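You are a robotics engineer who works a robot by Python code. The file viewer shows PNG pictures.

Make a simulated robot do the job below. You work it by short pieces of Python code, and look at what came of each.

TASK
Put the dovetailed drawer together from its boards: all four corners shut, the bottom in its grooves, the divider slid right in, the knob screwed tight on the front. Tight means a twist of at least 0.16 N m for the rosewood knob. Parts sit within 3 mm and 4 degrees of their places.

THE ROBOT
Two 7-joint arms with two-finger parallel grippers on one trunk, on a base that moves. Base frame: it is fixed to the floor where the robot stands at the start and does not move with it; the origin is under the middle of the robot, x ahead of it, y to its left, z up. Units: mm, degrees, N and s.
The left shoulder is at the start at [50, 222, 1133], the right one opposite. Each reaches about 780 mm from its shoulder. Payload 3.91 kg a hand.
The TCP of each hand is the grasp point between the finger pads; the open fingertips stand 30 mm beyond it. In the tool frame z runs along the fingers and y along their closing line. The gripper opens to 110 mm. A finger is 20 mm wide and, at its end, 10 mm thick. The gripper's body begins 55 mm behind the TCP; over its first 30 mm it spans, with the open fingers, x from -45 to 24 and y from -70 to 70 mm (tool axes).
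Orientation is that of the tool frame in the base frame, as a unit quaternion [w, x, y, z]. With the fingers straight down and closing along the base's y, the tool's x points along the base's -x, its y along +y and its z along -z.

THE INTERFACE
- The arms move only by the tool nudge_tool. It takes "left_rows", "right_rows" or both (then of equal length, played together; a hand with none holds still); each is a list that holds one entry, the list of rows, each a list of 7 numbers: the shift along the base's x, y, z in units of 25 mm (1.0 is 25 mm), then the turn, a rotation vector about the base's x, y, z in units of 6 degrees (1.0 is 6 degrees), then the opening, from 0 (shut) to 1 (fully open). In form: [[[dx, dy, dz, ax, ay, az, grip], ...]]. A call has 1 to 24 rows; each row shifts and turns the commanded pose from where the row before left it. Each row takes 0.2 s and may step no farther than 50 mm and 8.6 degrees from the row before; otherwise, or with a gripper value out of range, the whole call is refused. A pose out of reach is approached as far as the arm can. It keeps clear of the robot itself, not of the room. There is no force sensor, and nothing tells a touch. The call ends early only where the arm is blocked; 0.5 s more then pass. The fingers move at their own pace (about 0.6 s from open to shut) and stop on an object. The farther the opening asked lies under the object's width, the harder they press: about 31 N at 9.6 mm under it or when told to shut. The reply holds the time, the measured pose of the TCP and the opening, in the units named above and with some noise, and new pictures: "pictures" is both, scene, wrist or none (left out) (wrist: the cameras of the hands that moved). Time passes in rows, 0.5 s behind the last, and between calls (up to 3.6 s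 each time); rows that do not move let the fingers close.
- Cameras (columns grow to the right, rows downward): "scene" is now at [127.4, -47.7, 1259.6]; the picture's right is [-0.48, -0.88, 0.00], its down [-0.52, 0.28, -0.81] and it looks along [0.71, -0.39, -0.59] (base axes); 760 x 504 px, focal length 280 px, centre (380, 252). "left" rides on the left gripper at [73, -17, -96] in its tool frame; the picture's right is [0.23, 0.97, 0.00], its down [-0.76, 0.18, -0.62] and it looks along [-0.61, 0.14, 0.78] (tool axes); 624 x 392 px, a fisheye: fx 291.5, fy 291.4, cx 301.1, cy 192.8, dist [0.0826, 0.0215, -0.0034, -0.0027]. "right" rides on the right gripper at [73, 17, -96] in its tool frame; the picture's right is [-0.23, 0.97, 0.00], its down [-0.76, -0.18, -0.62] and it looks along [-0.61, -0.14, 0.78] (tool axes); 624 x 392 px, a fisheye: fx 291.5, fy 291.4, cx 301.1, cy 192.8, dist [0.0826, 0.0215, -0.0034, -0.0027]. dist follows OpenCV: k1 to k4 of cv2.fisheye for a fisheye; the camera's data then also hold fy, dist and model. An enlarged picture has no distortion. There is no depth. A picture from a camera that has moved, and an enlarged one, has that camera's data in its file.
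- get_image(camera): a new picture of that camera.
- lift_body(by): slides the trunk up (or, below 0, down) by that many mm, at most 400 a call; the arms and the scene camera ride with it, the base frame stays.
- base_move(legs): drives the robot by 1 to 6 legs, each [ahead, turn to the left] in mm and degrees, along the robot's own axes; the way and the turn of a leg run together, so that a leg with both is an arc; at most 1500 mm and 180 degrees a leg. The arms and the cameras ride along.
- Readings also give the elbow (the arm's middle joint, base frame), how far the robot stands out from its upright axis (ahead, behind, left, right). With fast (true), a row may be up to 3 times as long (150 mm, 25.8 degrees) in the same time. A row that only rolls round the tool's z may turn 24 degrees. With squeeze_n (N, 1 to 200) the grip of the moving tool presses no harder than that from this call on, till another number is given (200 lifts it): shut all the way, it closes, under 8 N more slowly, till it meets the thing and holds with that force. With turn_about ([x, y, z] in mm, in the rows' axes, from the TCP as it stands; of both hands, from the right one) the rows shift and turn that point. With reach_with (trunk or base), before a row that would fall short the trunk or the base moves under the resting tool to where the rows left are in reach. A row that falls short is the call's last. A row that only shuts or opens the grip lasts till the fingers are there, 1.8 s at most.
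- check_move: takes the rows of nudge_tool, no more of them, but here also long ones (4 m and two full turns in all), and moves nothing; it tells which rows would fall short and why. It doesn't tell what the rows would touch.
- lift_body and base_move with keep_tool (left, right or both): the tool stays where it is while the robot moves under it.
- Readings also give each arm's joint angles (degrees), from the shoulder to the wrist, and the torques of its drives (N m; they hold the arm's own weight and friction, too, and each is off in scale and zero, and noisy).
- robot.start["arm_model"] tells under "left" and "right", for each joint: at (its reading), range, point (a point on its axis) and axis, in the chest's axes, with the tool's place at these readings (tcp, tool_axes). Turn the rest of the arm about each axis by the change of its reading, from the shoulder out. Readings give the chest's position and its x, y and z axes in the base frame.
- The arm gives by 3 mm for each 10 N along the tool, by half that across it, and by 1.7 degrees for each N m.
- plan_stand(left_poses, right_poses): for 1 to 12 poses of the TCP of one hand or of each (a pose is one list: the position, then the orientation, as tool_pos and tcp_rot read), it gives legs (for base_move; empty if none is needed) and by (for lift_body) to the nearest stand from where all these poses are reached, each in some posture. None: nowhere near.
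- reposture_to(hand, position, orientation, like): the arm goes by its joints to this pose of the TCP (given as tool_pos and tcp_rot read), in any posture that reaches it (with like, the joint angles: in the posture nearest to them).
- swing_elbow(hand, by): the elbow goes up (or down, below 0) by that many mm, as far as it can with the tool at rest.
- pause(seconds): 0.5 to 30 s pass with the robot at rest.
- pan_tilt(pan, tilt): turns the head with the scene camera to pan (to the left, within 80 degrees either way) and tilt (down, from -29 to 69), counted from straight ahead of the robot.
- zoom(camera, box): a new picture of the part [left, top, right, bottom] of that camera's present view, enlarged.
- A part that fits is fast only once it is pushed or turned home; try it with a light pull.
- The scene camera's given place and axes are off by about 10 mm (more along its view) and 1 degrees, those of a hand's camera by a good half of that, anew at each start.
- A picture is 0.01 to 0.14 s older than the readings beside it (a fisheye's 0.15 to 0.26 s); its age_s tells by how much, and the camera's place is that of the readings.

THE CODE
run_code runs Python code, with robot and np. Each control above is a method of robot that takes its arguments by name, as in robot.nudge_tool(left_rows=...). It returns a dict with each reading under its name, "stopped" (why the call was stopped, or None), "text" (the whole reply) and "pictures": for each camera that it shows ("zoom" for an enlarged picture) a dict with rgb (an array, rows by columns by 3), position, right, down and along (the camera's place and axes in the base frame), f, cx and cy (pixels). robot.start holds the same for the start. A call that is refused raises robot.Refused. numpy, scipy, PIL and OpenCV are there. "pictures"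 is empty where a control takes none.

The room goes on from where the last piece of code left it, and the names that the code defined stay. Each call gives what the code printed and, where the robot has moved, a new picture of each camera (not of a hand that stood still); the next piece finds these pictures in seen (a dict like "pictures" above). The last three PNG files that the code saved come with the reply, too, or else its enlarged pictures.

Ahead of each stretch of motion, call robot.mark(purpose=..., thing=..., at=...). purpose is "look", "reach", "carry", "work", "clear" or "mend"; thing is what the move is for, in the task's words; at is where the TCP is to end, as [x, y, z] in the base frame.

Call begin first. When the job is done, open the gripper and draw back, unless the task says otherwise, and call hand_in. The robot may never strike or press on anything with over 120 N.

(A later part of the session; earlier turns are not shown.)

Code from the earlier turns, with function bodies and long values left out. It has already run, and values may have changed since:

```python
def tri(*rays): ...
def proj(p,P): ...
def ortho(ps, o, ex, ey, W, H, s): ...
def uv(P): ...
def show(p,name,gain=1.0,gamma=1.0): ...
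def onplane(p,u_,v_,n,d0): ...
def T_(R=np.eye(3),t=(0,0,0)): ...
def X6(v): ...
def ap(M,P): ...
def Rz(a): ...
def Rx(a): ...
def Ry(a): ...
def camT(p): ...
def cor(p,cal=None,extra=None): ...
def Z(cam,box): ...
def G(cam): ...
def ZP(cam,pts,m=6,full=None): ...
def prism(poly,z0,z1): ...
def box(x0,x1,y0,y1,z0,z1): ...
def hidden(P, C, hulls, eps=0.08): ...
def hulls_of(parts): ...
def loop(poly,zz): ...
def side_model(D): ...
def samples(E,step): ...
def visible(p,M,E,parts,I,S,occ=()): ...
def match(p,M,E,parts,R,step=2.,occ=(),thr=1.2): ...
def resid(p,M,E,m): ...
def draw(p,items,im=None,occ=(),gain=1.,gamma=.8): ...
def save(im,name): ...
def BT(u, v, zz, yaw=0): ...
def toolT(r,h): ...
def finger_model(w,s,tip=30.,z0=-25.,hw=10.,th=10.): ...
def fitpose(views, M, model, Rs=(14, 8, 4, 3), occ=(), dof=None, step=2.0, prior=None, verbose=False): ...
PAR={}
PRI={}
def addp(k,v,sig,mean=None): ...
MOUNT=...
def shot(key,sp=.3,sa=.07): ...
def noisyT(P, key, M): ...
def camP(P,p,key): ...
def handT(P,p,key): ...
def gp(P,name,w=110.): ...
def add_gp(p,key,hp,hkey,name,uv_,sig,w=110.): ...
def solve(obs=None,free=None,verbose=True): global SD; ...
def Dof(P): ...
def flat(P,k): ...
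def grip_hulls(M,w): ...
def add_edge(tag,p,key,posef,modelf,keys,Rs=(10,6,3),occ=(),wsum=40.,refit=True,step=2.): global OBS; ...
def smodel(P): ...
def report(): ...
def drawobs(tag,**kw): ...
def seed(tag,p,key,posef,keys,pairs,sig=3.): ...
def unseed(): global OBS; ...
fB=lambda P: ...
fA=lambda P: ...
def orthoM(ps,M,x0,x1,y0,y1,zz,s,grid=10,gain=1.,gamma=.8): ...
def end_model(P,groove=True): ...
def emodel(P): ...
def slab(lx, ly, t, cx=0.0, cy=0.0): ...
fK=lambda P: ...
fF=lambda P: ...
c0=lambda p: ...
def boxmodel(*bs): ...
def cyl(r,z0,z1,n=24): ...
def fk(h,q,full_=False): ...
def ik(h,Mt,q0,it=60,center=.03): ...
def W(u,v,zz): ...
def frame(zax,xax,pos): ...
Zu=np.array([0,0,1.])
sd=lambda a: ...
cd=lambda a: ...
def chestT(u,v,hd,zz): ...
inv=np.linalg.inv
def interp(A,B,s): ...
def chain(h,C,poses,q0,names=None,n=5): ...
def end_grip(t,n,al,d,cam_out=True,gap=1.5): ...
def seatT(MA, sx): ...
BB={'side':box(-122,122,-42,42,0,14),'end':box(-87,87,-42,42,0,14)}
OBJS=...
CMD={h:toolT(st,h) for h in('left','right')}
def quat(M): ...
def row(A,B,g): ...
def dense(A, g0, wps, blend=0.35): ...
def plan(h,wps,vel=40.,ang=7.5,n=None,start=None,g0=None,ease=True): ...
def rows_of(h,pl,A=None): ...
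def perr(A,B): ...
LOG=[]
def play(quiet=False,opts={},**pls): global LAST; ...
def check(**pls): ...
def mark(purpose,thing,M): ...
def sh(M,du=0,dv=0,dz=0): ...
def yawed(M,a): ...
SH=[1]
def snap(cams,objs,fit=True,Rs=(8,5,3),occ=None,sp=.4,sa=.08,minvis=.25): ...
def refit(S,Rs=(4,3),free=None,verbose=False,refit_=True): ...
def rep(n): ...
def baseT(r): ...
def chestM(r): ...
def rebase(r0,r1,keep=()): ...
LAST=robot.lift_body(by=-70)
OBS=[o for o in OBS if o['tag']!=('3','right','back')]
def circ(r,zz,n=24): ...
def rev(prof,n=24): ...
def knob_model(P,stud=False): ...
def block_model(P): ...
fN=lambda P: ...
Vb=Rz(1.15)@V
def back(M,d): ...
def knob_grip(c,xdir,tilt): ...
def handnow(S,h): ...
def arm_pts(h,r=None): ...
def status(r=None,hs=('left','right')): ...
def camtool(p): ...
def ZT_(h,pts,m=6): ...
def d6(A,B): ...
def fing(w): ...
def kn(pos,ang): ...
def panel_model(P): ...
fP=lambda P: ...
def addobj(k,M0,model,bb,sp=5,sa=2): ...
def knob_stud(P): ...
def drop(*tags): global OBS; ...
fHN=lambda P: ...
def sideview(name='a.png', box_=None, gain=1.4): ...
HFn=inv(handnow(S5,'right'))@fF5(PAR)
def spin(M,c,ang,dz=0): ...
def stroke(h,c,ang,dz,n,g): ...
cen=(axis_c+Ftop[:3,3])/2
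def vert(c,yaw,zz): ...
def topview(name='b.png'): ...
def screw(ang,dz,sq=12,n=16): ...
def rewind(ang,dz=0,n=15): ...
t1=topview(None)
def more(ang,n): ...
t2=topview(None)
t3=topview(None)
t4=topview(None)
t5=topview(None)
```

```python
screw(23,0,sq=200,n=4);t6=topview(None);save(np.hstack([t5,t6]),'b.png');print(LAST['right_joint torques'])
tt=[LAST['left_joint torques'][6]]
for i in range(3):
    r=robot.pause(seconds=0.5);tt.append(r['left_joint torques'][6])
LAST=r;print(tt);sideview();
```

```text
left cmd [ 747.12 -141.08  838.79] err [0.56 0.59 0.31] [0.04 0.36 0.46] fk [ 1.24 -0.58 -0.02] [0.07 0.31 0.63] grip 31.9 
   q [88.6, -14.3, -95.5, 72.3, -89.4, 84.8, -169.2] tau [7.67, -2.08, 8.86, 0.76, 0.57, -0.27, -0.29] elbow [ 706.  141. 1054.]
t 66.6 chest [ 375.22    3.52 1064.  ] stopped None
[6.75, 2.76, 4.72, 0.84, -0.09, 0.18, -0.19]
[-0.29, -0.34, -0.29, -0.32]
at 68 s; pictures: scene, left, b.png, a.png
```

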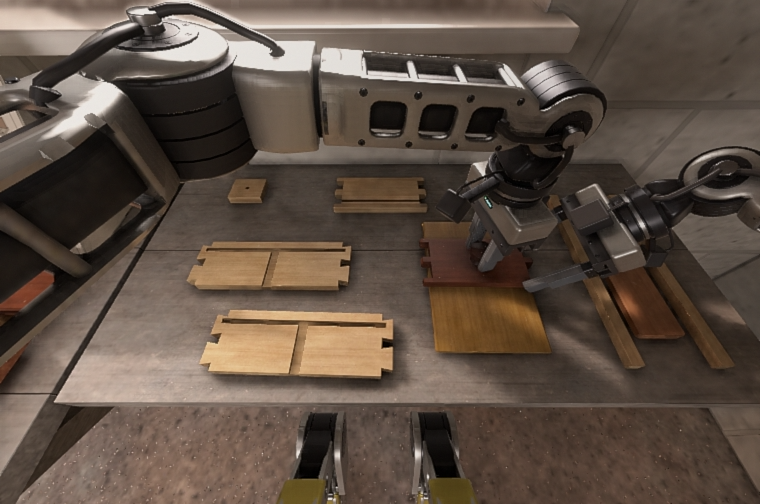

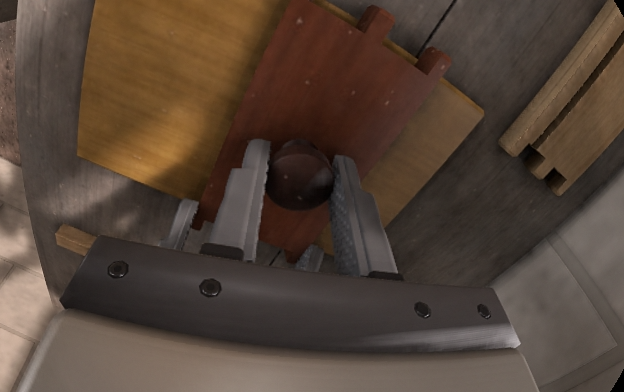

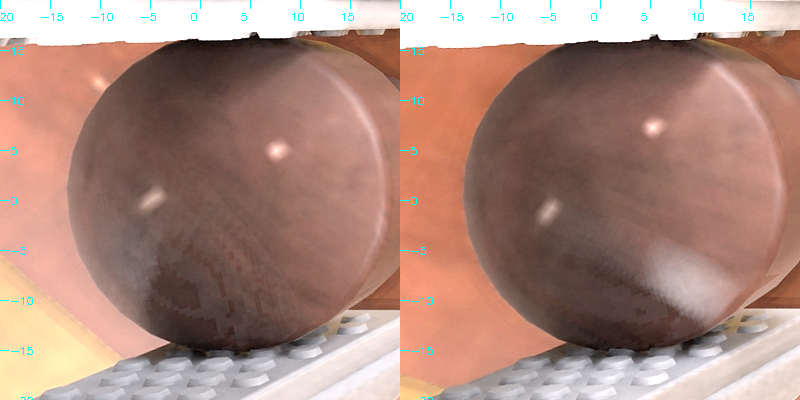

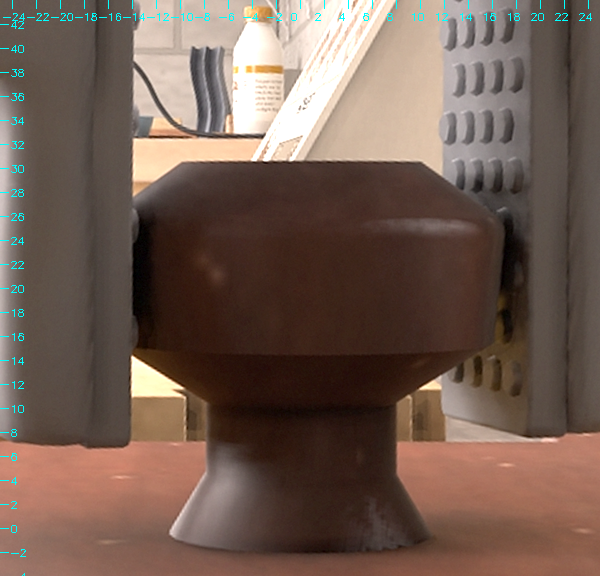

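```python
MA=fA(PAR);print(uv(MA[:3,3]),PAR['A'])
def panel_seat(MA,flip=1): # panel frame: x=short way, y=long way, z=thickness
    y=MA[:3,0]*flip;x=-MA[:3,2];z_=np.cross(x,y)
    return T_(np.stack([x,y,z_],1),ap(MA,[0,24,8+75.7]))@T_(t=(0,0,-3))
def pinch(beta,along,depth=0):
    # panel frame; grip on the -x (left) long edge near the -y end
    zt_=np.array([cd(beta),sd(beta),0]);return frame(zt_,[sd(beta),-cd(beta),0],[-75.7+depth,-along,3])
Pov=sh(fP(PAR),-144)
for beta in(15,30):
  for ur in(245,):
    C=chestT(ur,4,-22.9,1064);gp_=pinch(beta,66,3)
    for seedq in([60,40,-60,100,-90,50,-120],[60,40,-60,100,-90,50,120],[60,40,-60,100,60,-50,0]):
        q,ep,er,pts=ik('left',inv(C)@Pov@gp_,seedq,it=80)
        print(beta,ur,'pinch',q.round(0),round(ep,1),round(er,1),'elbow',uv(ap(C,pts[3])).round(0),'wrist',uv(ap(C,pts[5])).round(0))
    for fl in(1,-1):
      for seedq in([90,30,-80,80,-90,70,-100],[90,30,-80,80,-90,70,100]):
        q,ep,er,pts=ik('left',inv(C)@sh(panel_seat(MA,fl),dz=160)@gp_,seedq,it=80)
        print('   insert',fl,q.round(0),round(ep,1),round(er,1),'elbow',uv(ap(C,pts[3])).round(0),'wrist',uv(ap(C,pts[5])).round(0))
```

```text
[740.42 174.68 779.07] [740.42 174.68   0.66]
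15 245 pinch [  27.   36.  -86.  115. -117.  -10. -123.] 0.0 0.0 elbow [401. 389. 840.] wrist [462. 113. 782.]
15 245 pinch [ 20.  35. -77. 115.  22.   5.  95.] 0.0 0.0 elbow [374. 384. 825.] wrist [462. 113. 782.]
15 245 pinch [ -5.  23. -48. 115.  94. -24.   8.] 0.0 0.0 elbow [274. 332. 785.] wrist [462. 113. 782.]
   insert 1 [ 101.   33.  -62.   61.  -84.  115. -172.] 2.8 63.3 elbow [ 538.  380. 1122.] wrist [ 763.  290. 1279.]
   insert 1 [ 121.   35. -104.   61.  -56.   99.  118.] 0.0 0.0 elbow [ 505.  387. 1193.] wrist [ 763.  290. 1279.]
   insert -1 [ 124.    3. -112.   49.  -64.  108.  -51.] 0.0 0.0 elbow [ 541.  232. 1223.] wrist [ 766.   60. 1279.]
   insert -1 [ 124.    3. -112.   49.  -64.  108.  -51.] 0.0 0.0 elbow [ 541.  232. 1223.] wrist [ 766.   60. 1279.]
30 245 pinch [  -9.   24.  -54.  118. -130.    4. -134.] 0.0 0.0 elbow [255. 333. 787.] wrist [417.  93. 782.]
30 245 pinch [ -37.  -15.  -19.  118. -109.   51.  172.] 0.0 2.1 elbow [135. 141. 824.] wrist [417.  93. 782.]
30 245 pinch [ -8.  25. -56. 118.  37.  -3.  60.] 0.0 0.0 elbow [260. 336. 788.] wrist [417.  93. 782.]
   insert 1 [  91.   33.  -45.   61.  -84.  115. -172.] 2.0 62.2 elbow [ 540.  387. 1083.] wrist [ 762.  336. 1260.]
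   insert 1 [116.  40. -98.  61. -49.  95. 116.] 0.0 0.0 elbow [ 499.  411. 1168.] wrist [ 763.  336. 1260.]
   insert -1 [ 123.   -5. -117.   44.  -71.  115.  -55.] 0.0 0.0 elbow [ 542.  191. 1217.] wrist [ 766.   14. 1260.]
   insert -1 [ 123.   -5. -117.   44.  -71.  115.  -55.] 0.0 0.0 elbow [ 542.  191. 1217.] wrist [ 766.   14. 1260.]
at 68 s; pictures: none, as the robot has not moved
```

```python
p=ZT_('right',ap(HFn,BB['end']),4);q=camtool(p)
kh=hulls_of([ap(HFn@T_(Ry(180)),x) for x in knob_model(PAR)[1]])
HF2,ms=fitpose([q],HFn,emodel(PAR),Rs=(8,5,3),occ=fing(79.3)+kh,verbose=True);print('front moved in hand',d6(HFn,HF2))
HF=HF2
parkL=frame(-Zu*cd(30)-Vb*sd(30),-Vb,W(580,330,940))
A=CMD['left']
wl=[(sh(A,dz=25),60,.3),(yawed(sh(A,-25,50,85),25),75),(yawed(sh(A,-120,260,105),110),90),(parkL,100)]
pl_l=[(A,46)]+plan('left',wl,vel=40,ang=13,g0=46)
hov=sh(seatT(MA,1),dz=14+5)@inv(HF)
A=CMD['right']
def rollpath(A,B,sign,lifts,g=0):
    # mostly a roll about the tool axis, with the rest spread evenly
    out=[];R180=T_(Rz(sign*180));B0=B@inv(R180)
    for f,fp,dz in lifts:
        M=interp(A,B0,f)@T_(Rz(sign*180*f));M[:3,3]=A[:3,3]*(1-fp)+B[:3,3]*fp;M[2,3]=dz(A[2,3],B[2,3]);out.append((M,g))
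    return out
wr=rollpath(A,hov,-1,[(0,0,lambda a,b:a+30),(.3,.25,lambda a,b:a+120),(.65,.65,lambda a,b:b+22),(.97,.97,lambda a,b:b+22),(1,1,lambda a,b:b)])
pl_r=plan('right',wr,vel=35,ang=12)
print(len(pl_l),len(pl_r))
corn=box(-85,85,-40,40,0,14);q=LAST['right_joint angles']
for M,g in pl_r:
    P=uv(ap(M@HF,corn));q,ep,er,pts=ik('right',inv(chestM(LAST))@M,q,it=12,center=.003)
    print(uv(M[:3,3]).round(0),'low',P[P[:,2].argmin()].round(0),'umin',P[:,0].min().round(0),'vmax',P[:,1].max().round(0),q.round(0),round(ep,1))
check(left=pl_l);check(right=pl_r[:3])
```

```text
n 201 med 0.27 in 0.76
front moved in hand [-0.38  0.01  0.52 -0.04  0.38 -0.04]
17 18
[ 749. -224.  830.] low [706. -57. 799.] umin 706.0 vmax -55.0 [ 52.  78. -67. 111. -59.  59. 107.] 0.0
[ 749. -214.  858.] low [691. -51. 822.] umin 690.0 vmax -41.0 [ 55.  78. -65. 114. -59.  61. 104.] 0.0
[ 748. -200.  879.] low [674. -47. 833.] umin 671.0 vmax -26.0 [ 57.  77. -63. 116. -60.  63.  98.] 0.0
[ 748. -186.  898.] low [660. -44. 841.] umin 655.0 vmax -13.0 [ 59.  75. -61. 118. -61.  64.  91.] 0.0
[ 747. -171.  916.] low [650. -43. 847.] umin 643.0 vmax -3.0 [ 61.  73. -59. 119. -62.  66.  85.] 0.0
[ 747. -155.  932.] low [643. -41. 848.] umin 635.0 vmax 6.0 [ 63.  71. -58. 120. -63.  67.  79.] 0.0
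[ 747. -138.  945.] low [640. -38. 846.] umin 631.0 vmax 14.0 [ 64.  67. -57. 121. -65.  68.  72.] 0.0
[ 746. -119.  955.] low [641. -34. 842.] umin 632.0 vmax 21.0 [ 66.  64. -56. 122. -67.  68.  66.] 0.0
[ 746. -100.  965.] low [647. -29. 838.] umin 637.0 vmax 27.0 [ 67.  60. -56. 122. -69.  69.  59.] 0.0
[745. -81. 975.] low [656. -23. 834.] umin 631.0 vmax 32.0 [ 69.  56. -56. 122. -71.  70.  52.] 0.0
[745. -62. 982.] low [669. -16. 830.] umin 629.0 vmax 36.0 [ 70.  52. -56. 122. -74.  70.  45.] 0.0
[744. -44. 987.] low [685.  -7. 825.] umin 632.0 vmax 39.0 [ 72.  48. -56. 121. -76.  71.  37.] 0.0
[744. -27. 989.] low [703.   3. 820.] umin 639.0 vmax 42.0 [ 72.  45. -57. 121. -78.  71.  28.] 0.0
[743. -10. 989.] low [723.  16. 816.] umin 650.0 vmax 46.0 [ 73.  41. -57. 120. -81.  71.  19.] 0.0
[743.   6. 989.] low [744.  31. 814.] umin 665.0 vmax 52.0 [ 73.  38. -58. 119. -83.  71.  10.] 0.0
[742.  23. 987.] low [764.  50. 814.] umin 684.0 vmax 59.0 [ 74.  35. -60. 118. -85.  70.   1.] 0.0
[742.  35. 976.] low [778.  65. 806.] umin 698.0 vmax 66.0 [ 73.  33. -61. 118. -88.  69.  -6.] 0.0
[742.  38. 967.] low [702.  54. 798.] umin 702.0 vmax 69.0 [ 72.  33. -62. 118. -89.  68.  -9.] 0.0
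left hand would fall short: row 12, 13, 14, 15 (row 12: joint 4 at its end (1 is at the shoulder); short by 6.0 mm and 2.0 degrees; another posture of the arm reaches the last pose; with reach_with the robot looks for a place from which the rows are in reach)
every row is in reach
at 68 s; pictures: scene, 199_zoom.png
```

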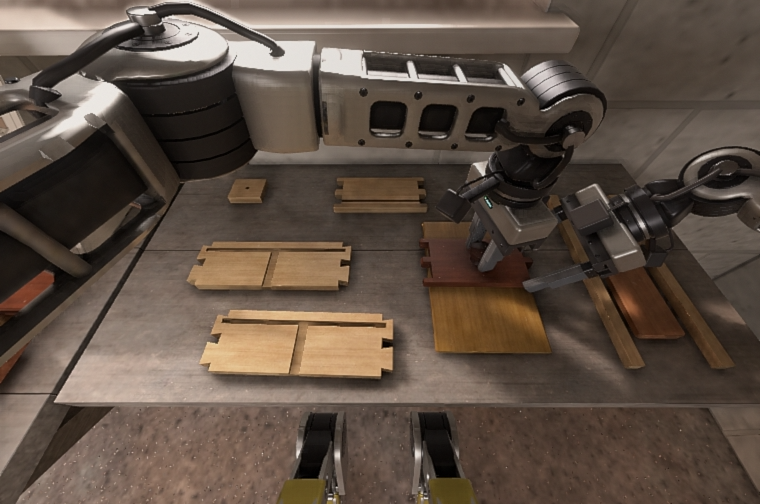

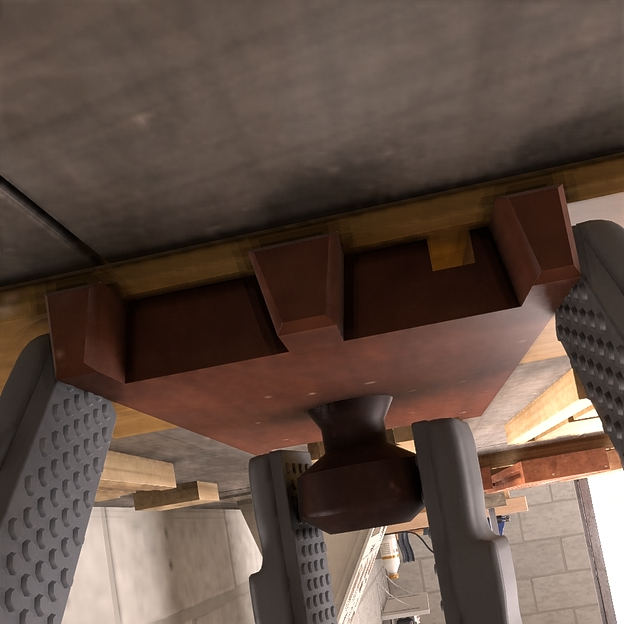

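```python
A=CMD['left']
parkL=frame(-Zu*cd(30)-Vb*sd(30),-Vb,W(595,375,935))
wl=[(sh(A,dz=25),60,.3),(yawed(sh(A,-10,50,80),25),75),(yawed(sh(A,-55,330,95),110),90),(parkL,100)]
pl_l=[(A,46)]+plan('left',wl,vel=42,ang=13,g0=46)
pl_r=plan('right',wr,vel=35,ang=12.5)
pl_r=[(CMD['right'],0)]*(24-len(pl_r))+pl_r
print(len(pl_l),len(pl_r),[uv(M[:3,3]).round(0) for M,g in pl_l[5:9]]);check(left=pl_l,right=pl_r)
```

```text
17 24 [array([724., -11., 923.]), array([718.,  29., 925.]), array([711.,  70., 927.]), array([705., 110., 930.])]
every row is in reach
at 68 s; pictures: scene
```

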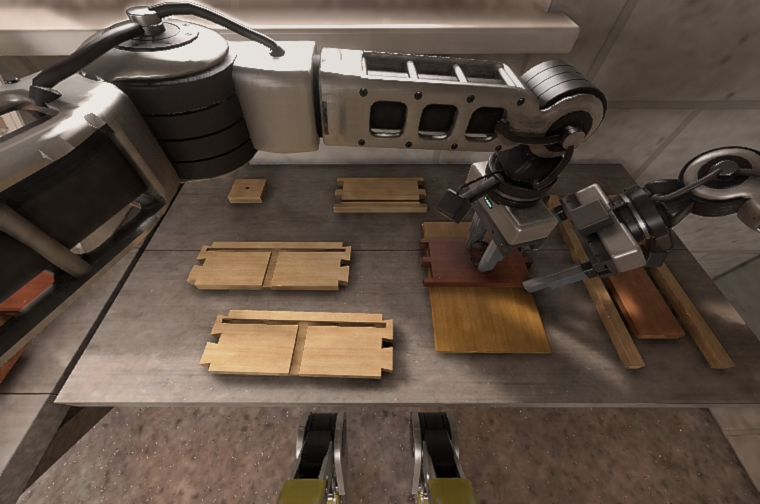

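```python
mark('carry','front',hov)
play(left=pl_l,right=pl_r,opts=dict(fast=True))
```

```text
left cmd [595. 375. 935.] err [ 1.93 -0.21 -0.8 ] [-0.06 -0.25  0.43] fk [-0.15 -0.87 -0.16] [ 0.01 -0.11  0.52] grip 99.3 
   q [94.5, 113.9, -85.7, 126.4, -57.3, 90.4, -75.1] tau [0.48, -1.1, 6.87, -0.34, 0.56, -0.13, -0.07] elbow [ 309.  504. 1058.]
right cmd [741.86  38.25 966.86] err [-1.65 -1.26 -0.66] [ 0.34 -0.12  0.15] fk [-2.28 -0.83 -0.88] [ 0.4  -0.13  0.23] grip 79.3 
   q [70.4, 32.7, -60.8, 118.2, -89.7, 68.9, -9.4] tau [12.01, -1.08, 6.62, 1.09, 0.3, -0.89, 0.07] elbow [ 682. -355.  986.]
t 73.8 chest [ 373.93    3.7  1065.3 ] stopped None
at 74 s; pictures: scene, right, left
```

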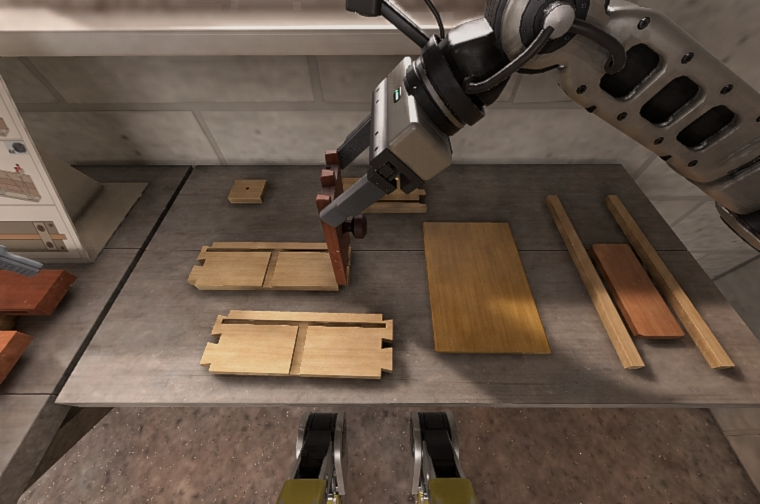

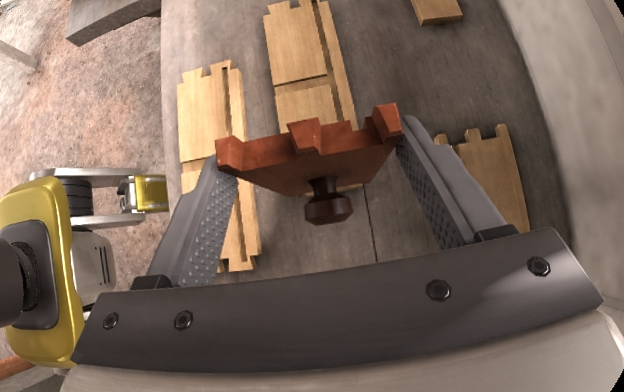

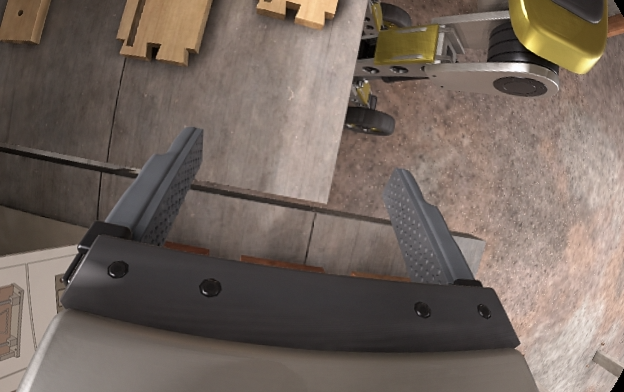

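```python
def setpose(p,M):
    p['position']=M[:3,3];p['right']=M[:3,0];p['down']=M[:3,1];p['along']=M[:3,2];return p
def bestT(h,r=None):
    r=r or LAST;return interp(arm_pts(h,r)[0],toolT(r,h),.2)
def snap(cams,objs,fit=True,Rs=(8,5,3),occ=None,sp=.8,sa=.12,boxes={}):
    SH[0]+=1;n=str(SH[0]);out={'n':n};occ_=[]
    for h in('left','right'): occ_+=grip_hulls(bestT(h),LAST[h+'_grip_width'])
    occ_+=list(occ or [])
    for c in cams:
        fl=G(c);shot(n+c,sp,sa)
        if c!='scene': setpose(fl,bestT(c)@MOUNT[c])
        out[c]=fl
        for k in objs.get(c,[]):
            nm,bb=(k if isinstance(k,tuple) else (k,None))
            f,m,b,ks=OBJS[nm.split('#')[0]]
            try: p=ZP(c,ap(f(PAR),BB[b] if bb is None else bb),5,fl)
            except Exception as e: print(c,k,e);continue
            setpose(p,camT(fl));out[c,nm]=p
            if fit: add_edge((n,c,nm),p,n+c,f,m,ks,Rs=Rs,occ=occ_,refit=False if bb is not None else True)
    out['occ']=occ_
    return out
def refit(S,Rs=(4,3),free=None,verbose=False,refit_=False,only=None):
    for key,p in S.items():
        if isinstance(key,tuple) and (only is None or key in only):
            c,k=key;f,m,b,ks=OBJS[k.split('#')[0]];add_edge((S['n'],c,k),p,S['n']+c,f,m,ks,Rs=Rs,occ=S['occ'],refit=refit_)
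    solve(obs=[o for o in OBS if o['tag'][0]==S['n']] if free else None,free=free,verbose=verbose)
def shrink(parts,e=.3):
    out=[]
    for p in parts:
        c=p.mean(0);ext=np.maximum(np.abs(p-c).max(0),1e-3);out.append(c+(p-c)*np.clip(1-e/ext,.2,1))
    return out
def occ_of(M,parts,e=.6): return hulls_of([ap(M,x) for x in shrink(parts,e)])
KNOB_IN_F=T_(Ry(180))
def front_model(P):
    E,parts=emodel(P);E2,p2=knob_model(P)
    return np.concatenate([E,ap(KNOB_IN_F,E2)]),parts+[ap(KNOB_IN_F,x) for x in p2]
_cf={}
def fmodel(P):
    k=P['E'].tobytes()+P['KD'].tobytes()
    if k not in _cf: _cf[k]=front_model(P)
    return _cf[k]
p=ZT_('right',ap(HF,BB['end']),8);q=camtool(p)
HF2,ms=fitpose([q],HF,fmodel(PAR),Rs=(8,5,3),occ=fing(79.3),verbose=True);print('front moved in hand',d6(HF,HF2));HF=HF2
M6=bestT('right')@HF;fF6=addobj('F6',M6,fmodel,'end',2,.7)
S6=snap(['scene','right'],{'scene':['A','B','F6'],'right':['A','B','F6']},occ=occ_of(M6,fmodel(PAR)[1],1.2))
for it in range(2): refit(S6,free=['F6','6scene','6right'],refit_=it==0)
rep('6');print(PAR['6scene'],PAR['6right'])
print('front vs seat',d6(seatT(fA(PAR),1),fF6(PAR)),'sd',SD['F6'])
def view(S,c,pts,items,m=4,name=None,gain=1.3,gamma=.8):
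    p=ZP(c,pts,m,S[c]);setpose(p,camT(S[c]));q=camP(PAR,p,S['n']+c)
    occ=[]
    for it in items: occ+=occ_of(it[0],it[1][1],.3)
    im=draw(q,items,occ=occ,gain=gain,gamma=gamma)
    if name: save(im,name)
    return im
items=[(fF6(PAR),fmodel(PAR)),(fA(PAR),smodel(PAR),(0,255,0))]
J=ap(fA(PAR),box(95,125,-42,42,0,45))
view(S6,'scene',J,items,name='a.png');view(S6,'right',J,items,name='b.png');save(drawobs(('6','scene','F6'),gain=1.3),'c.png')
```

```text
n 297 med 0.43 in 0.75
front moved in hand [ 0.03 -0.15 -0.06 -0.06  0.01  0.03]
('6', 'scene', 'A') 376 med 0.19 in 0.97
('6', 'scene', 'B') 435 med 0.18 in 0.99
('6', 'scene', 'F6') 284 med 0.3 in 0.87
('6', 'right', 'A') 267 med 0.22 in 0.93
('6', 'right', 'B') 282 med 0.27 in 0.99
('6', 'right', 'F6') 283 med 0.48 in 0.77
[ 0.01 -0.47  0.2  -0.03  0.01 -0.  ] [ 0.56  1.36 -0.32 -0.23  0.08  0.15]
front vs seat [18.77 -0.57 -0.07 -0.07  0.43 -0.25] sd [0.21 0.16 0.1  0.07 0.05 0.09]
at 74 s; pictures: a.png, b.png, c.png
```

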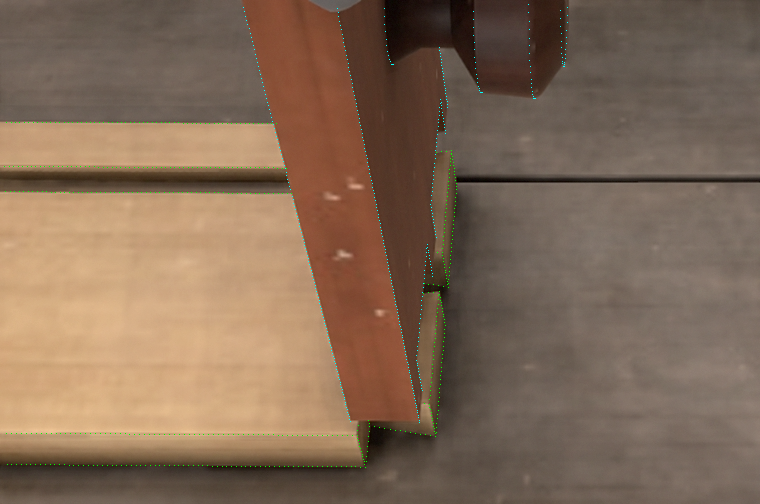

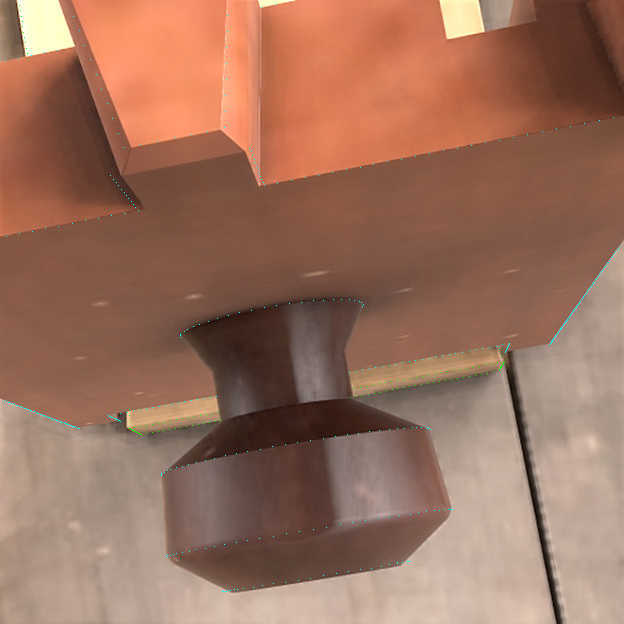

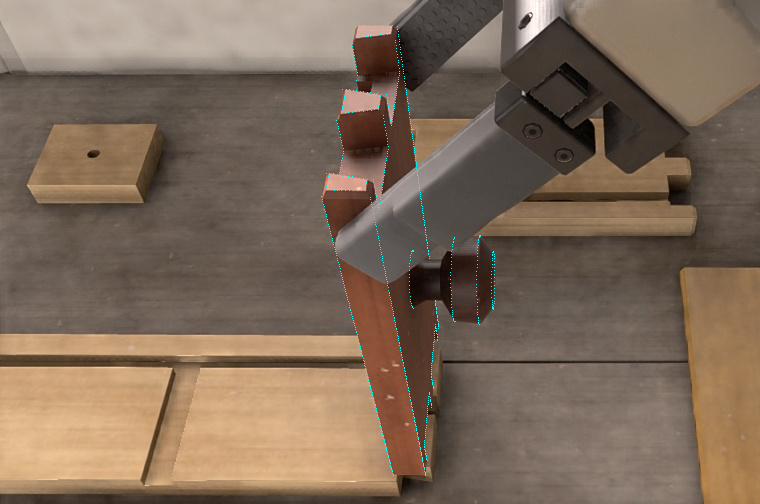

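```python
HFc=inv(CMD['right'])@fF6(PAR)
seat=seatT(fA(PAR),1)
def at_h(hh,H=None,seat_=None): return sh(seat if seat_ is None else seat_,dz=hh)@inv(HFc if H is None else H)
pl=[(at_h(x),0) for x in(17,15,13,11,8,5,2,-.5,-2.5)]
mark('work','front into side',pl[-1][0])
play(right=pl)
```

```text
right cmd [742.8   38.96 945.71] err [-1.12 -0.86  2.69] [ 0.5  -0.32  0.04] fk [-1.47 -0.41  3.36] [ 0.53 -0.39  0.1 ] grip 79.3 
   q [68.6, 32.8, -62.2, 117.9, -91.6, 67.7, -10.5] tau [9.73, -0.16, 4.13, 1.41, 0.03, -0.13, -0.06] elbow [ 680. -358.  981.]
t 75.8 chest [ 373.57    3.54 1065.5 ] stopped None
at 76 s; pictures: scene, right
```

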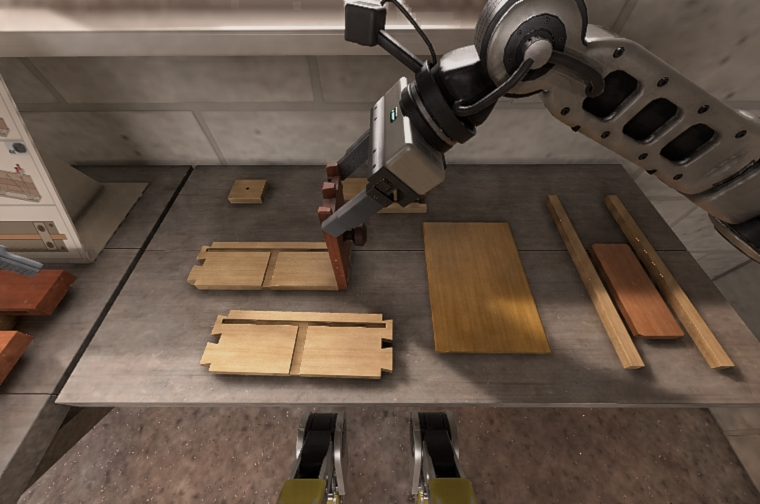

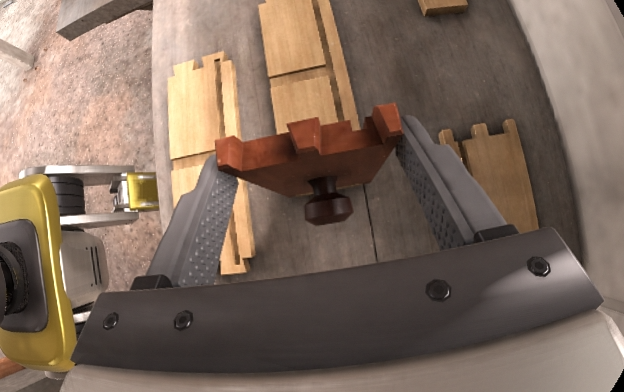

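```python
def inhand(h,H,model,w,bb,Rs=(8,5,3),dof=None):
    p=ZT_(h,ap(H,BB[bb]),8);q=camtool(p)
    H2,ms=fitpose([q],H,model(PAR),Rs=Rs,occ=fing(w),verbose=True,dof=dof);print('moved in hand',d6(H,H2));return H2,q
HF2,_=inhand('right',HF,fmodel,79.3,'end')
def addflat(k,src,model=smodel,bb='side',keys=['zt','D']):
    addp(k,PAR[src].copy(),[5,5,2]);f=lambda P:flat(P,k);OBJS[k]=(f,model,bb,[k]+keys);return f
M7=bestT('right')@HF2;fF7=addobj('F7',M7,fmodel,'end',2,.7);fA7=addflat('A7','A')
S7=snap(['scene','right'],{'scene':['A7','B','F7','knob'],'right':['A7','B','F7']},occ=occ_of(M7,fmodel(PAR)[1],1.2)+occ_of(fA(PAR),smodel(PAR)[1],1.2))
for it in range(2): refit(S7,free=['F7','A7','7scene','7right'],refit_=it==0)
rep('7');print(PAR['7scene'],PAR['7right'],PAR['A7'],PAR['A'])
print('front vs seat',d6(seatT(fA7(PAR),1),fF7(PAR)),'sd',SD['F7'])
items=[(fF7(PAR),fmodel(PAR)),(fA7(PAR),smodel(PAR),(0,255,0))]
J=ap(fA(PAR),box(100,122,-42,42,0,25))
view(S7,'scene',J,[],name='a.png');view(S7,'scene',ap(fA(PAR),box(100,122,-42,-20,0,22)),items,m=1,name='b.png');
```

```text
n 297 med 0.4 in 0.79
moved in hand [-0.01 -0.02 -0.05 -0.   -0.05  0.  ]
('7', 'scene', 'A7') 362 med 0.27 in 0.97
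('7', 'scene', 'B') 435 med 0.19 in 0.99
('7', 'scene', 'F7') 281 med 0.28 in 0.88
('7', 'scene', 'knob') 129 med 0.37 in 0.83
('7', 'right', 'A7') 197 med 0.27 in 0.98
('7', 'right', 'B') 278 med 0.21 in 0.99
('7', 'right', 'F7') 282 med 0.44 in 0.82
[ 0.09 -0.32  0.2  -0.02  0.    0.01] [ 0.38  0.84  0.52 -0.11 -0.11  0.02] [740.95 175.6    0.76] [740.42 174.68   0.66]
front vs seat [ 0.92 -0.23 -0.18 -0.08 -0.08 -0.18] sd [0.22 0.15 0.09 0.07 0.06 0.08]
at 76 s; pictures: a.png, b.png
```

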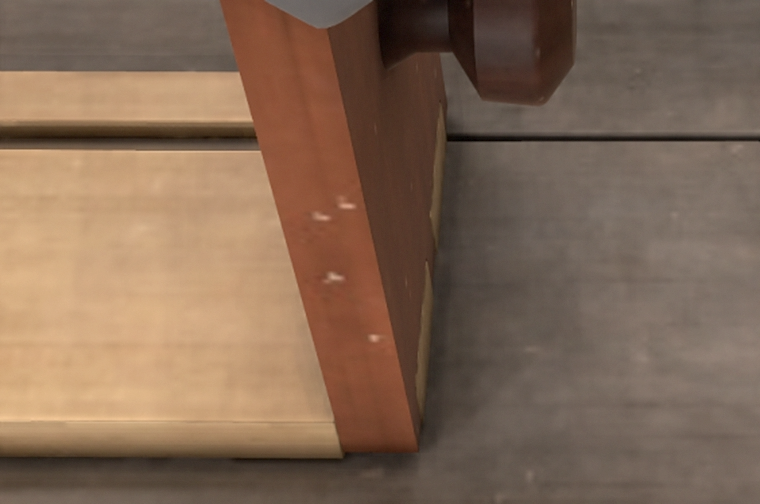

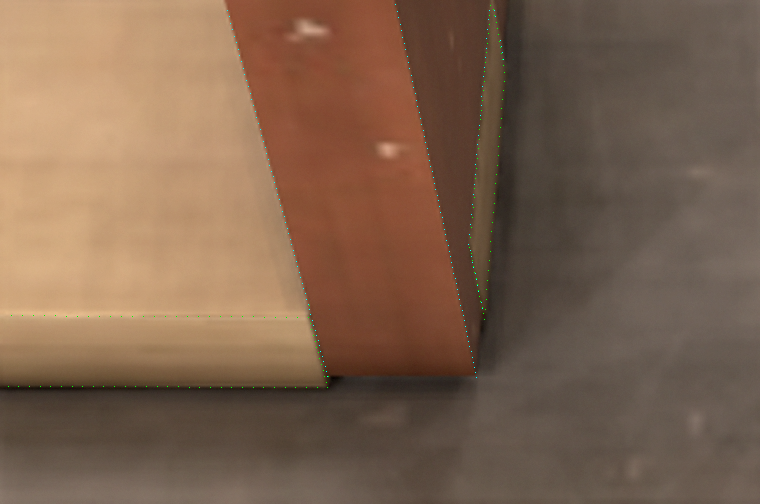

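```python
pl=[(sh(CMD['right'],0,.4*x/3.5,-x),0) for x in(1.5,3,3.5)]
mark('work','front into side',pl[-1][0])
play(right=pl)
HF3,_=inhand('right',HF2,fmodel,79.3,'end')
M8=bestT('right')@HF3;fF8=addobj('F8',M8,fmodel,'end',2,.7);fA8=addflat('A8','A7')
S8=snap(['scene','right'],{'scene':['A8','B','F8','knob'],'right':['A8','B','F8']},occ=S7['occ'][14:])
for it in range(2): refit(S8,free=['F8','A8','8scene','8right'],refit_=it==0)
rep('8');print(PAR['A8'])
print('front vs seat',d6(seatT(fA8(PAR),1),fF8(PAR)),'sd',SD['F8'])
view(S8,'scene',ap(fA(PAR),box(100,122,-42,-20,0,22)),[],m=1,name='b.png');
```

```text
right cmd [742.8   39.36 942.21] err [-1.25 -0.99  5.99] [ 0.9  -0.45  0.12] fk [-0.24 -0.51  6.03] [ 0.84 -0.43  0.05] grip 79.3 
   q [68.3, 32.9, -62.1, 117.9, -91.7, 67.4, -10.7] tau [7.68, -0.47, 1.2, 0.47, -0.28, 0.8, -0.1] elbow [ 680. -359.  977.]
t 76.6 chest [ 374.25    3.73 1065.1 ] stopped None
n 301 med 0.37 in 0.78
moved in hand [ 0.05  0.02 -0.24  0.01 -0.19 -0.01]
('8', 'scene', 'A8') 364 med 0.25 in 0.96
('8', 'scene', 'B') 434 med 0.18 in 1.0
('8', 'scene', 'F8') 281 med 0.24 in 0.89
('8', 'scene', 'knob') 125 med 0.38 in 0.88
('8', 'right', 'A8') 204 med 0.26 in 0.94
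('8', 'right', 'B') 268 med 0.21 in 0.99
('8', 'right', 'F8') 283 med 0.44 in 0.8
[740.93 175.58   0.76]
front vs seat [ 0.84 -0.22 -0.3  -0.07  0.05 -0.2 ] sd [0.22 0.15 0.09 0.07 0.06 0.08]
at 77 s; pictures: scene, b.png
```

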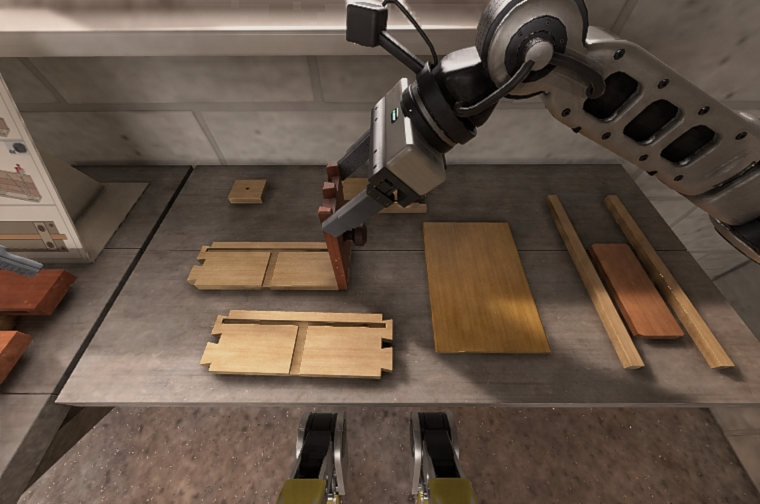

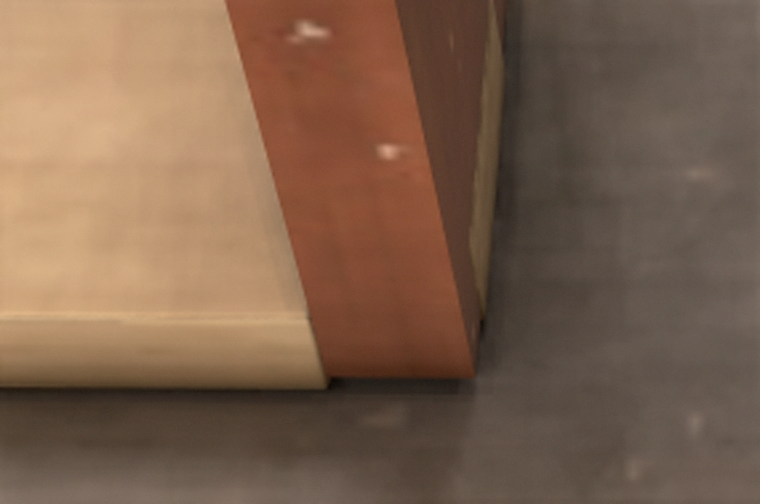

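```python
def wrench(h,r,r0):
    Mt,pts,axs=arm_pts(h,r);J=np.vstack([np.cross(axs,Mt[:3,3]-pts).T/1000,axs.T])
    dt=np.array(r[h+'_joint torques'])-np.array(r0[h+'_joint torques']);w=1/np.array([.5,.5,.5,.5,.15,.15,.06])
    A=np.vstack([J.T*w[:,None],np.c_[np.zeros((3,3)),np.eye(3)*2]]);x=np.linalg.lstsq(A,np.r_[dt*w,0,0,0],rcond=None)[0]
    return uv(x[:3]),uv(x[3:])
print(wrench('right',LOG[-2][2],LOG[-3][2]),wrench('right',LOG[-1][2],LOG[-3][2]))
Pdown=CMD['right'].copy()
pl=[(at_h(x),0) for x in(-2,1,3,4.2)]
mark('work','front into side',pl[-1][0])
play(right=pl)
M9=bestT('right')@HF3;fF9=addobj('F9',M9,fmodel,'end',2,.7);fA9=addobj('A9',fA8(PAR),smodel,'side',3,1.5)
S9=snap(['scene','right'],{'scene':['A9','B','F9','knob'],'right':['A9','B','F9']},occ=S7['occ'][14:])
for it in range(3): refit(S9,free=['F9','A9','9scene','9right'],refit_=it==0)
rep('9');print(PAR['A9'])
print('front vs seat',d6(seatT(fA9(PAR),1),fF9(PAR)),'front vs old seat',d6(seatT(fA8(PAR),1),fF9(PAR)))
view(S9,'scene',ap(fA(PAR),box(100,122,-42,-20,0,22)),[],m=1,name='b.png');
```

```text
(array([-1.45, -1.07, -7.35]), array([ 0.3 , -0.33, -0.14])) (array([  0.05,   2.46, -14.74]), array([-0.1 , -0.27, -0.03]))
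right cmd [742.8   38.96 952.41] err [-1.85  0.01 -0.01] [ 0.33 -0.39  0.11] fk [-2.07 -0.78 -0.72] [ 0.21 -0.37  0.14] grip 79.3 
   q [69.1, 32.6, -62.0, 118.1, -91.4, 68.3, -9.9] tau [12.67, -0.5, 7.03, 1.65, 0.2, -1.03, 0.08] elbow [ 680. -354.  980.]
t 77.7 chest [ 374.54    3.1  1065.  ] stopped None
('9', 'scene', 'A9') 364 med 0.24 in 0.94
('9', 'scene', 'B') 435 med 0.19 in 0.99
('9', 'scene', 'F9') 281 med 0.4 in 0.83
('9', 'scene', 'knob') 123 med 0.36 in 0.85
('9', 'right', 'A9') 201 med 0.24 in 0.96
('9', 'right', 'B') 297 med 0.17 in 0.99
('9', 'right', 'F9') 297 med 0.72 in 0.77
[ 1.13 -0.2   0.33 -0.15 -0.   -0.02]
front vs seat [ 3.45 -0.43  0.15 -0.09 -0.96 -0.28] front vs old seat [ 3.78 -0.44 -0.98 -0.11 -0.96 -0.13]
at 78 s; pictures: scene, right, b.png
```

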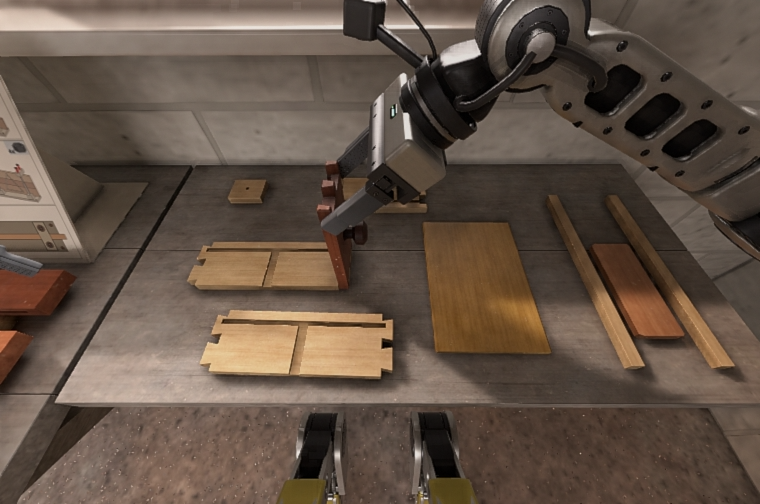

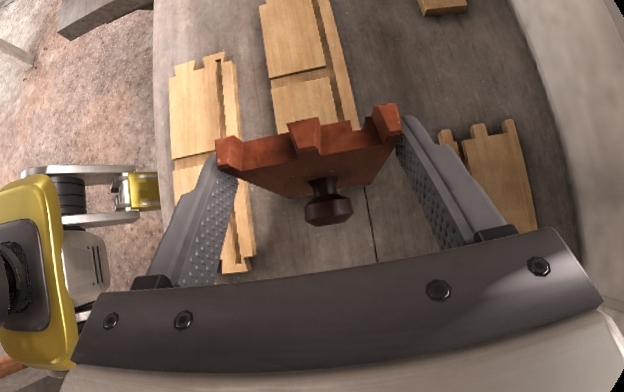

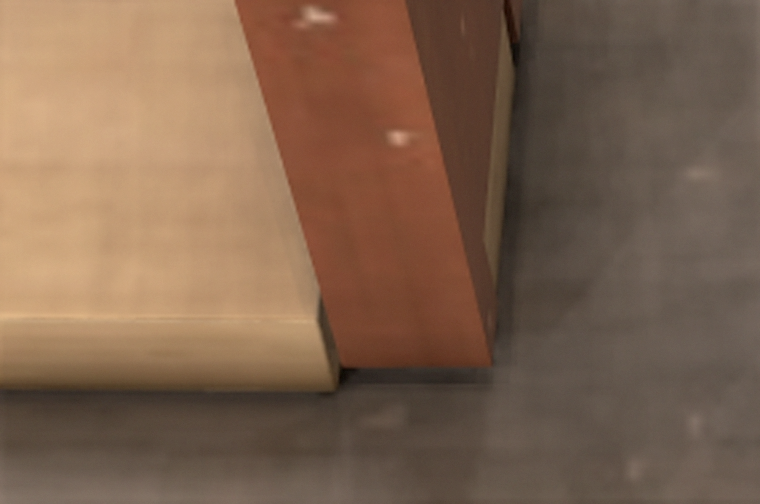

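```python
R_free=LAST
pl=[(sh(at_h(x),0,max(0,-x)*.08,0),0) for x in(2,-1,-5,-9,-12,-14)]
mark('work','front into side',pl[-1][0])
play(right=pl);print(wrench('right',LAST,R_free))
def joint_meas(H,Aprev,sx=1,model=fmodel,extra=[],w=79.3):
    H2,_=inhand('right',H,model,w,'end');n=str(SH[0]+1)
    M=bestT('right')@H2;fE=addobj('E'+n,M,model,'end',2,.7);fS=addobj('A'+n,Aprev,smodel,'side',3,1.)
    PRI['A'+n]=(np.zeros(6),np.array([3,3,.3,.2,.2,1.5]))
    S=snap(['scene','right'],{'scene':['A'+n,'B','E'+n,'knob'],'right':['A'+n,'B','E'+n]},occ=occ_of(M,model(PAR)[1],1.2)+occ_of(Aprev,smodel(PAR)[1],1.2)+extra)
    for it in range(3): refit(S,free=['E'+n,'A'+n,n+'scene',n+'right'],refit_=it==0)
    rep(n);print('side moved',PAR['A'+n]);print('end vs seat',d6(seatT(fS(PAR),sx),fE(PAR)))
    return H2,fE(PAR),fS(PAR),S
HF4,MF,MA,S=joint_meas(HF3,fA8(PAR))
view(S,'scene',ap(fA(PAR),box(100,122,-42,-20,0,22)),[],m=1,name='b.png');
```

```text
right cmd [742.8   40.08 934.21] err [-1.26 -1.93  9.89] [ 1.84 -0.31  0.09] fk [-1.78 -1.34  8.82] [ 1.8  -0.29  0.08] grip 79.5 
   q [67.1, 33.4, -62.1, 118.2, -92.0, 66.2, -11.4] tau [6.46, 0.73, -2.05, -0.65, -1.24, 2.5, -0.09] elbow [ 677. -358.  971.]
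t 79.3 chest [ 373.3     3.63 1064.2 ] stopped None
(array([  2.41,   4.95, -23.32]), array([-1.1 , -0.34, -0.08]))
n 248 med 0.5 in 0.68
moved in hand [ 1.64  0.4  -1.96 -0.19 -1.6  -0.39]
('10', 'scene', 'A10') 365 med 0.28 in 0.92
('10', 'scene', 'B') 435 med 0.17 in 0.99
('10', 'scene', 'E10') 272 med 0.33 in 0.83
('10', 'scene', 'knob') 131 med 0.34 in 0.81
('10', 'right', 'A10') 228 med 0.18 in 0.96
('10', 'right', 'B') 263 med 0.23 in 0.98
('10', 'right', 'E10') 308 med 0.61 in 0.71
side moved [ 1.14 -0.57  0.18 -0.04  0.   -0.21]
end vs seat [ 0.21 -0.02  0.64  0.23 -0.94 -0.13]
at 79 s; pictures: scene, right, b.png
```

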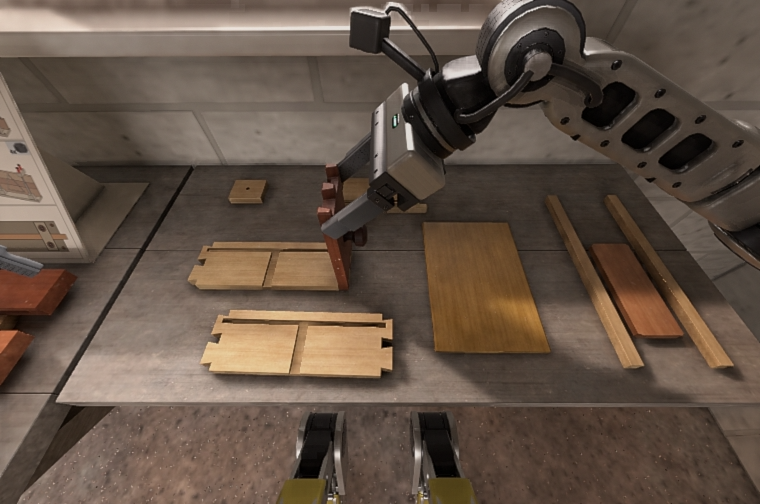

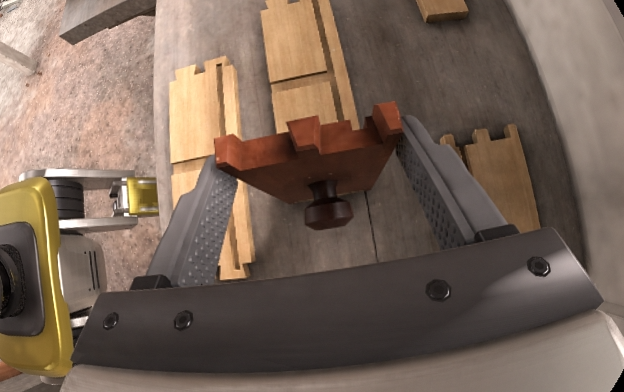

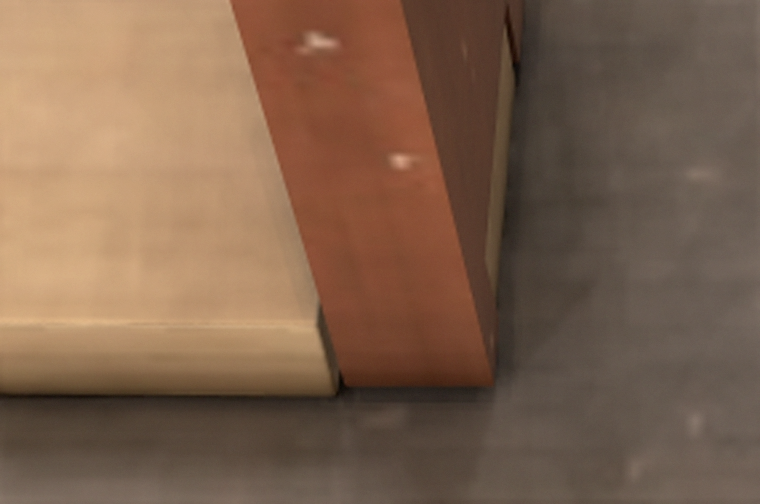

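```python
offR=np.array([-1.6,-.4,-.7])
Mh=sh(sh(MF,dz=3)@inv(HF4),*(-offR));print(perr(Mh,CMD['right']))
pl=plan('right',[(Mh,0)],n=4)
mark('work','front into side',Mh)
play(right=pl);print(wrench('right',LAST,R_free))
H2,_=inhand('right',HF4,fmodel,79.3,'end');n=str(SH[0]+1)
M=bestT('right')@H2;fE=addobj('E'+n,M,fmodel,'end',2,.7);fS=addobj('A'+n,MA,smodel,'side',3,1.5)
S=snap(['scene','right'],{'scene':['A'+n,'B','E'+n,'knob'],'right':['A'+n,'B','E'+n]},occ=occ_of(M,fmodel(PAR)[1],1.2)+occ_of(MA,smodel(PAR)[1],1.2))
for it in range(3): refit(S,free=['E'+n,'A'+n,n+'scene',n+'right'],refit_=it==0,Rs=(8,4,3))
rep(n);print('side moved',PAR['A'+n]);print('end vs seat',d6(seatT(fS(PAR),1),fE(PAR)))
view(S,'scene',ap(fA(PAR),box(100,122,-42,-20,0,22)),[],m=1,name='b.png');
```

```text
(array([ 0.61, -0.01, 15.79]), array([1.32, 0.04, 0.28]))
right cmd [743.41  40.08 950.  ] err [-2.27 -2.   -0.6 ] [-0.12 -0.3  -0.03] fk [-0.31 -0.17 -0.23] [-0.01 -0.22 -0.08] grip 79.6 
   q [68.1, 32.9, -61.7, 117.9, -91.3, 67.3, -10.9] tau [13.17, -1.23, 6.96, 1.2, 0.29, -0.92, 0.01] elbow [ 679. -357.  975.]
t 80.4 chest [ 375.44    4.5  1065.1 ] stopped None
(array([1.22, 1.78, 0.93]), array([-0.41,  0.18,  0.29]))
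n 315 med 0.55 in 0.73
moved in hand [ 2.66 -0.48 -0.48  0.15 -0.2   0.39]
('11', 'scene', 'A11') 365 med 0.24 in 0.92
('11', 'scene', 'B') 435 med 0.18 in 0.99
('11', 'scene', 'E11') 282 med 0.34 in 0.84
('11', 'scene', 'knob') 131 med 0.35 in 0.82
('11', 'right', 'A11') 225 med 0.25 in 0.98
('11', 'right', 'B') 261 med 0.16 in 0.98
('11', 'right', 'E11') 303 med 0.61 in 0.75
side moved [ 0.57  0.42 -0.07 -0.1  -0.01  0.21]
end vs seat [ 5.92 -0.43  0.74  0.1  -1.19 -0.12]
at 80 s; pictures: scene, right, b.png
```

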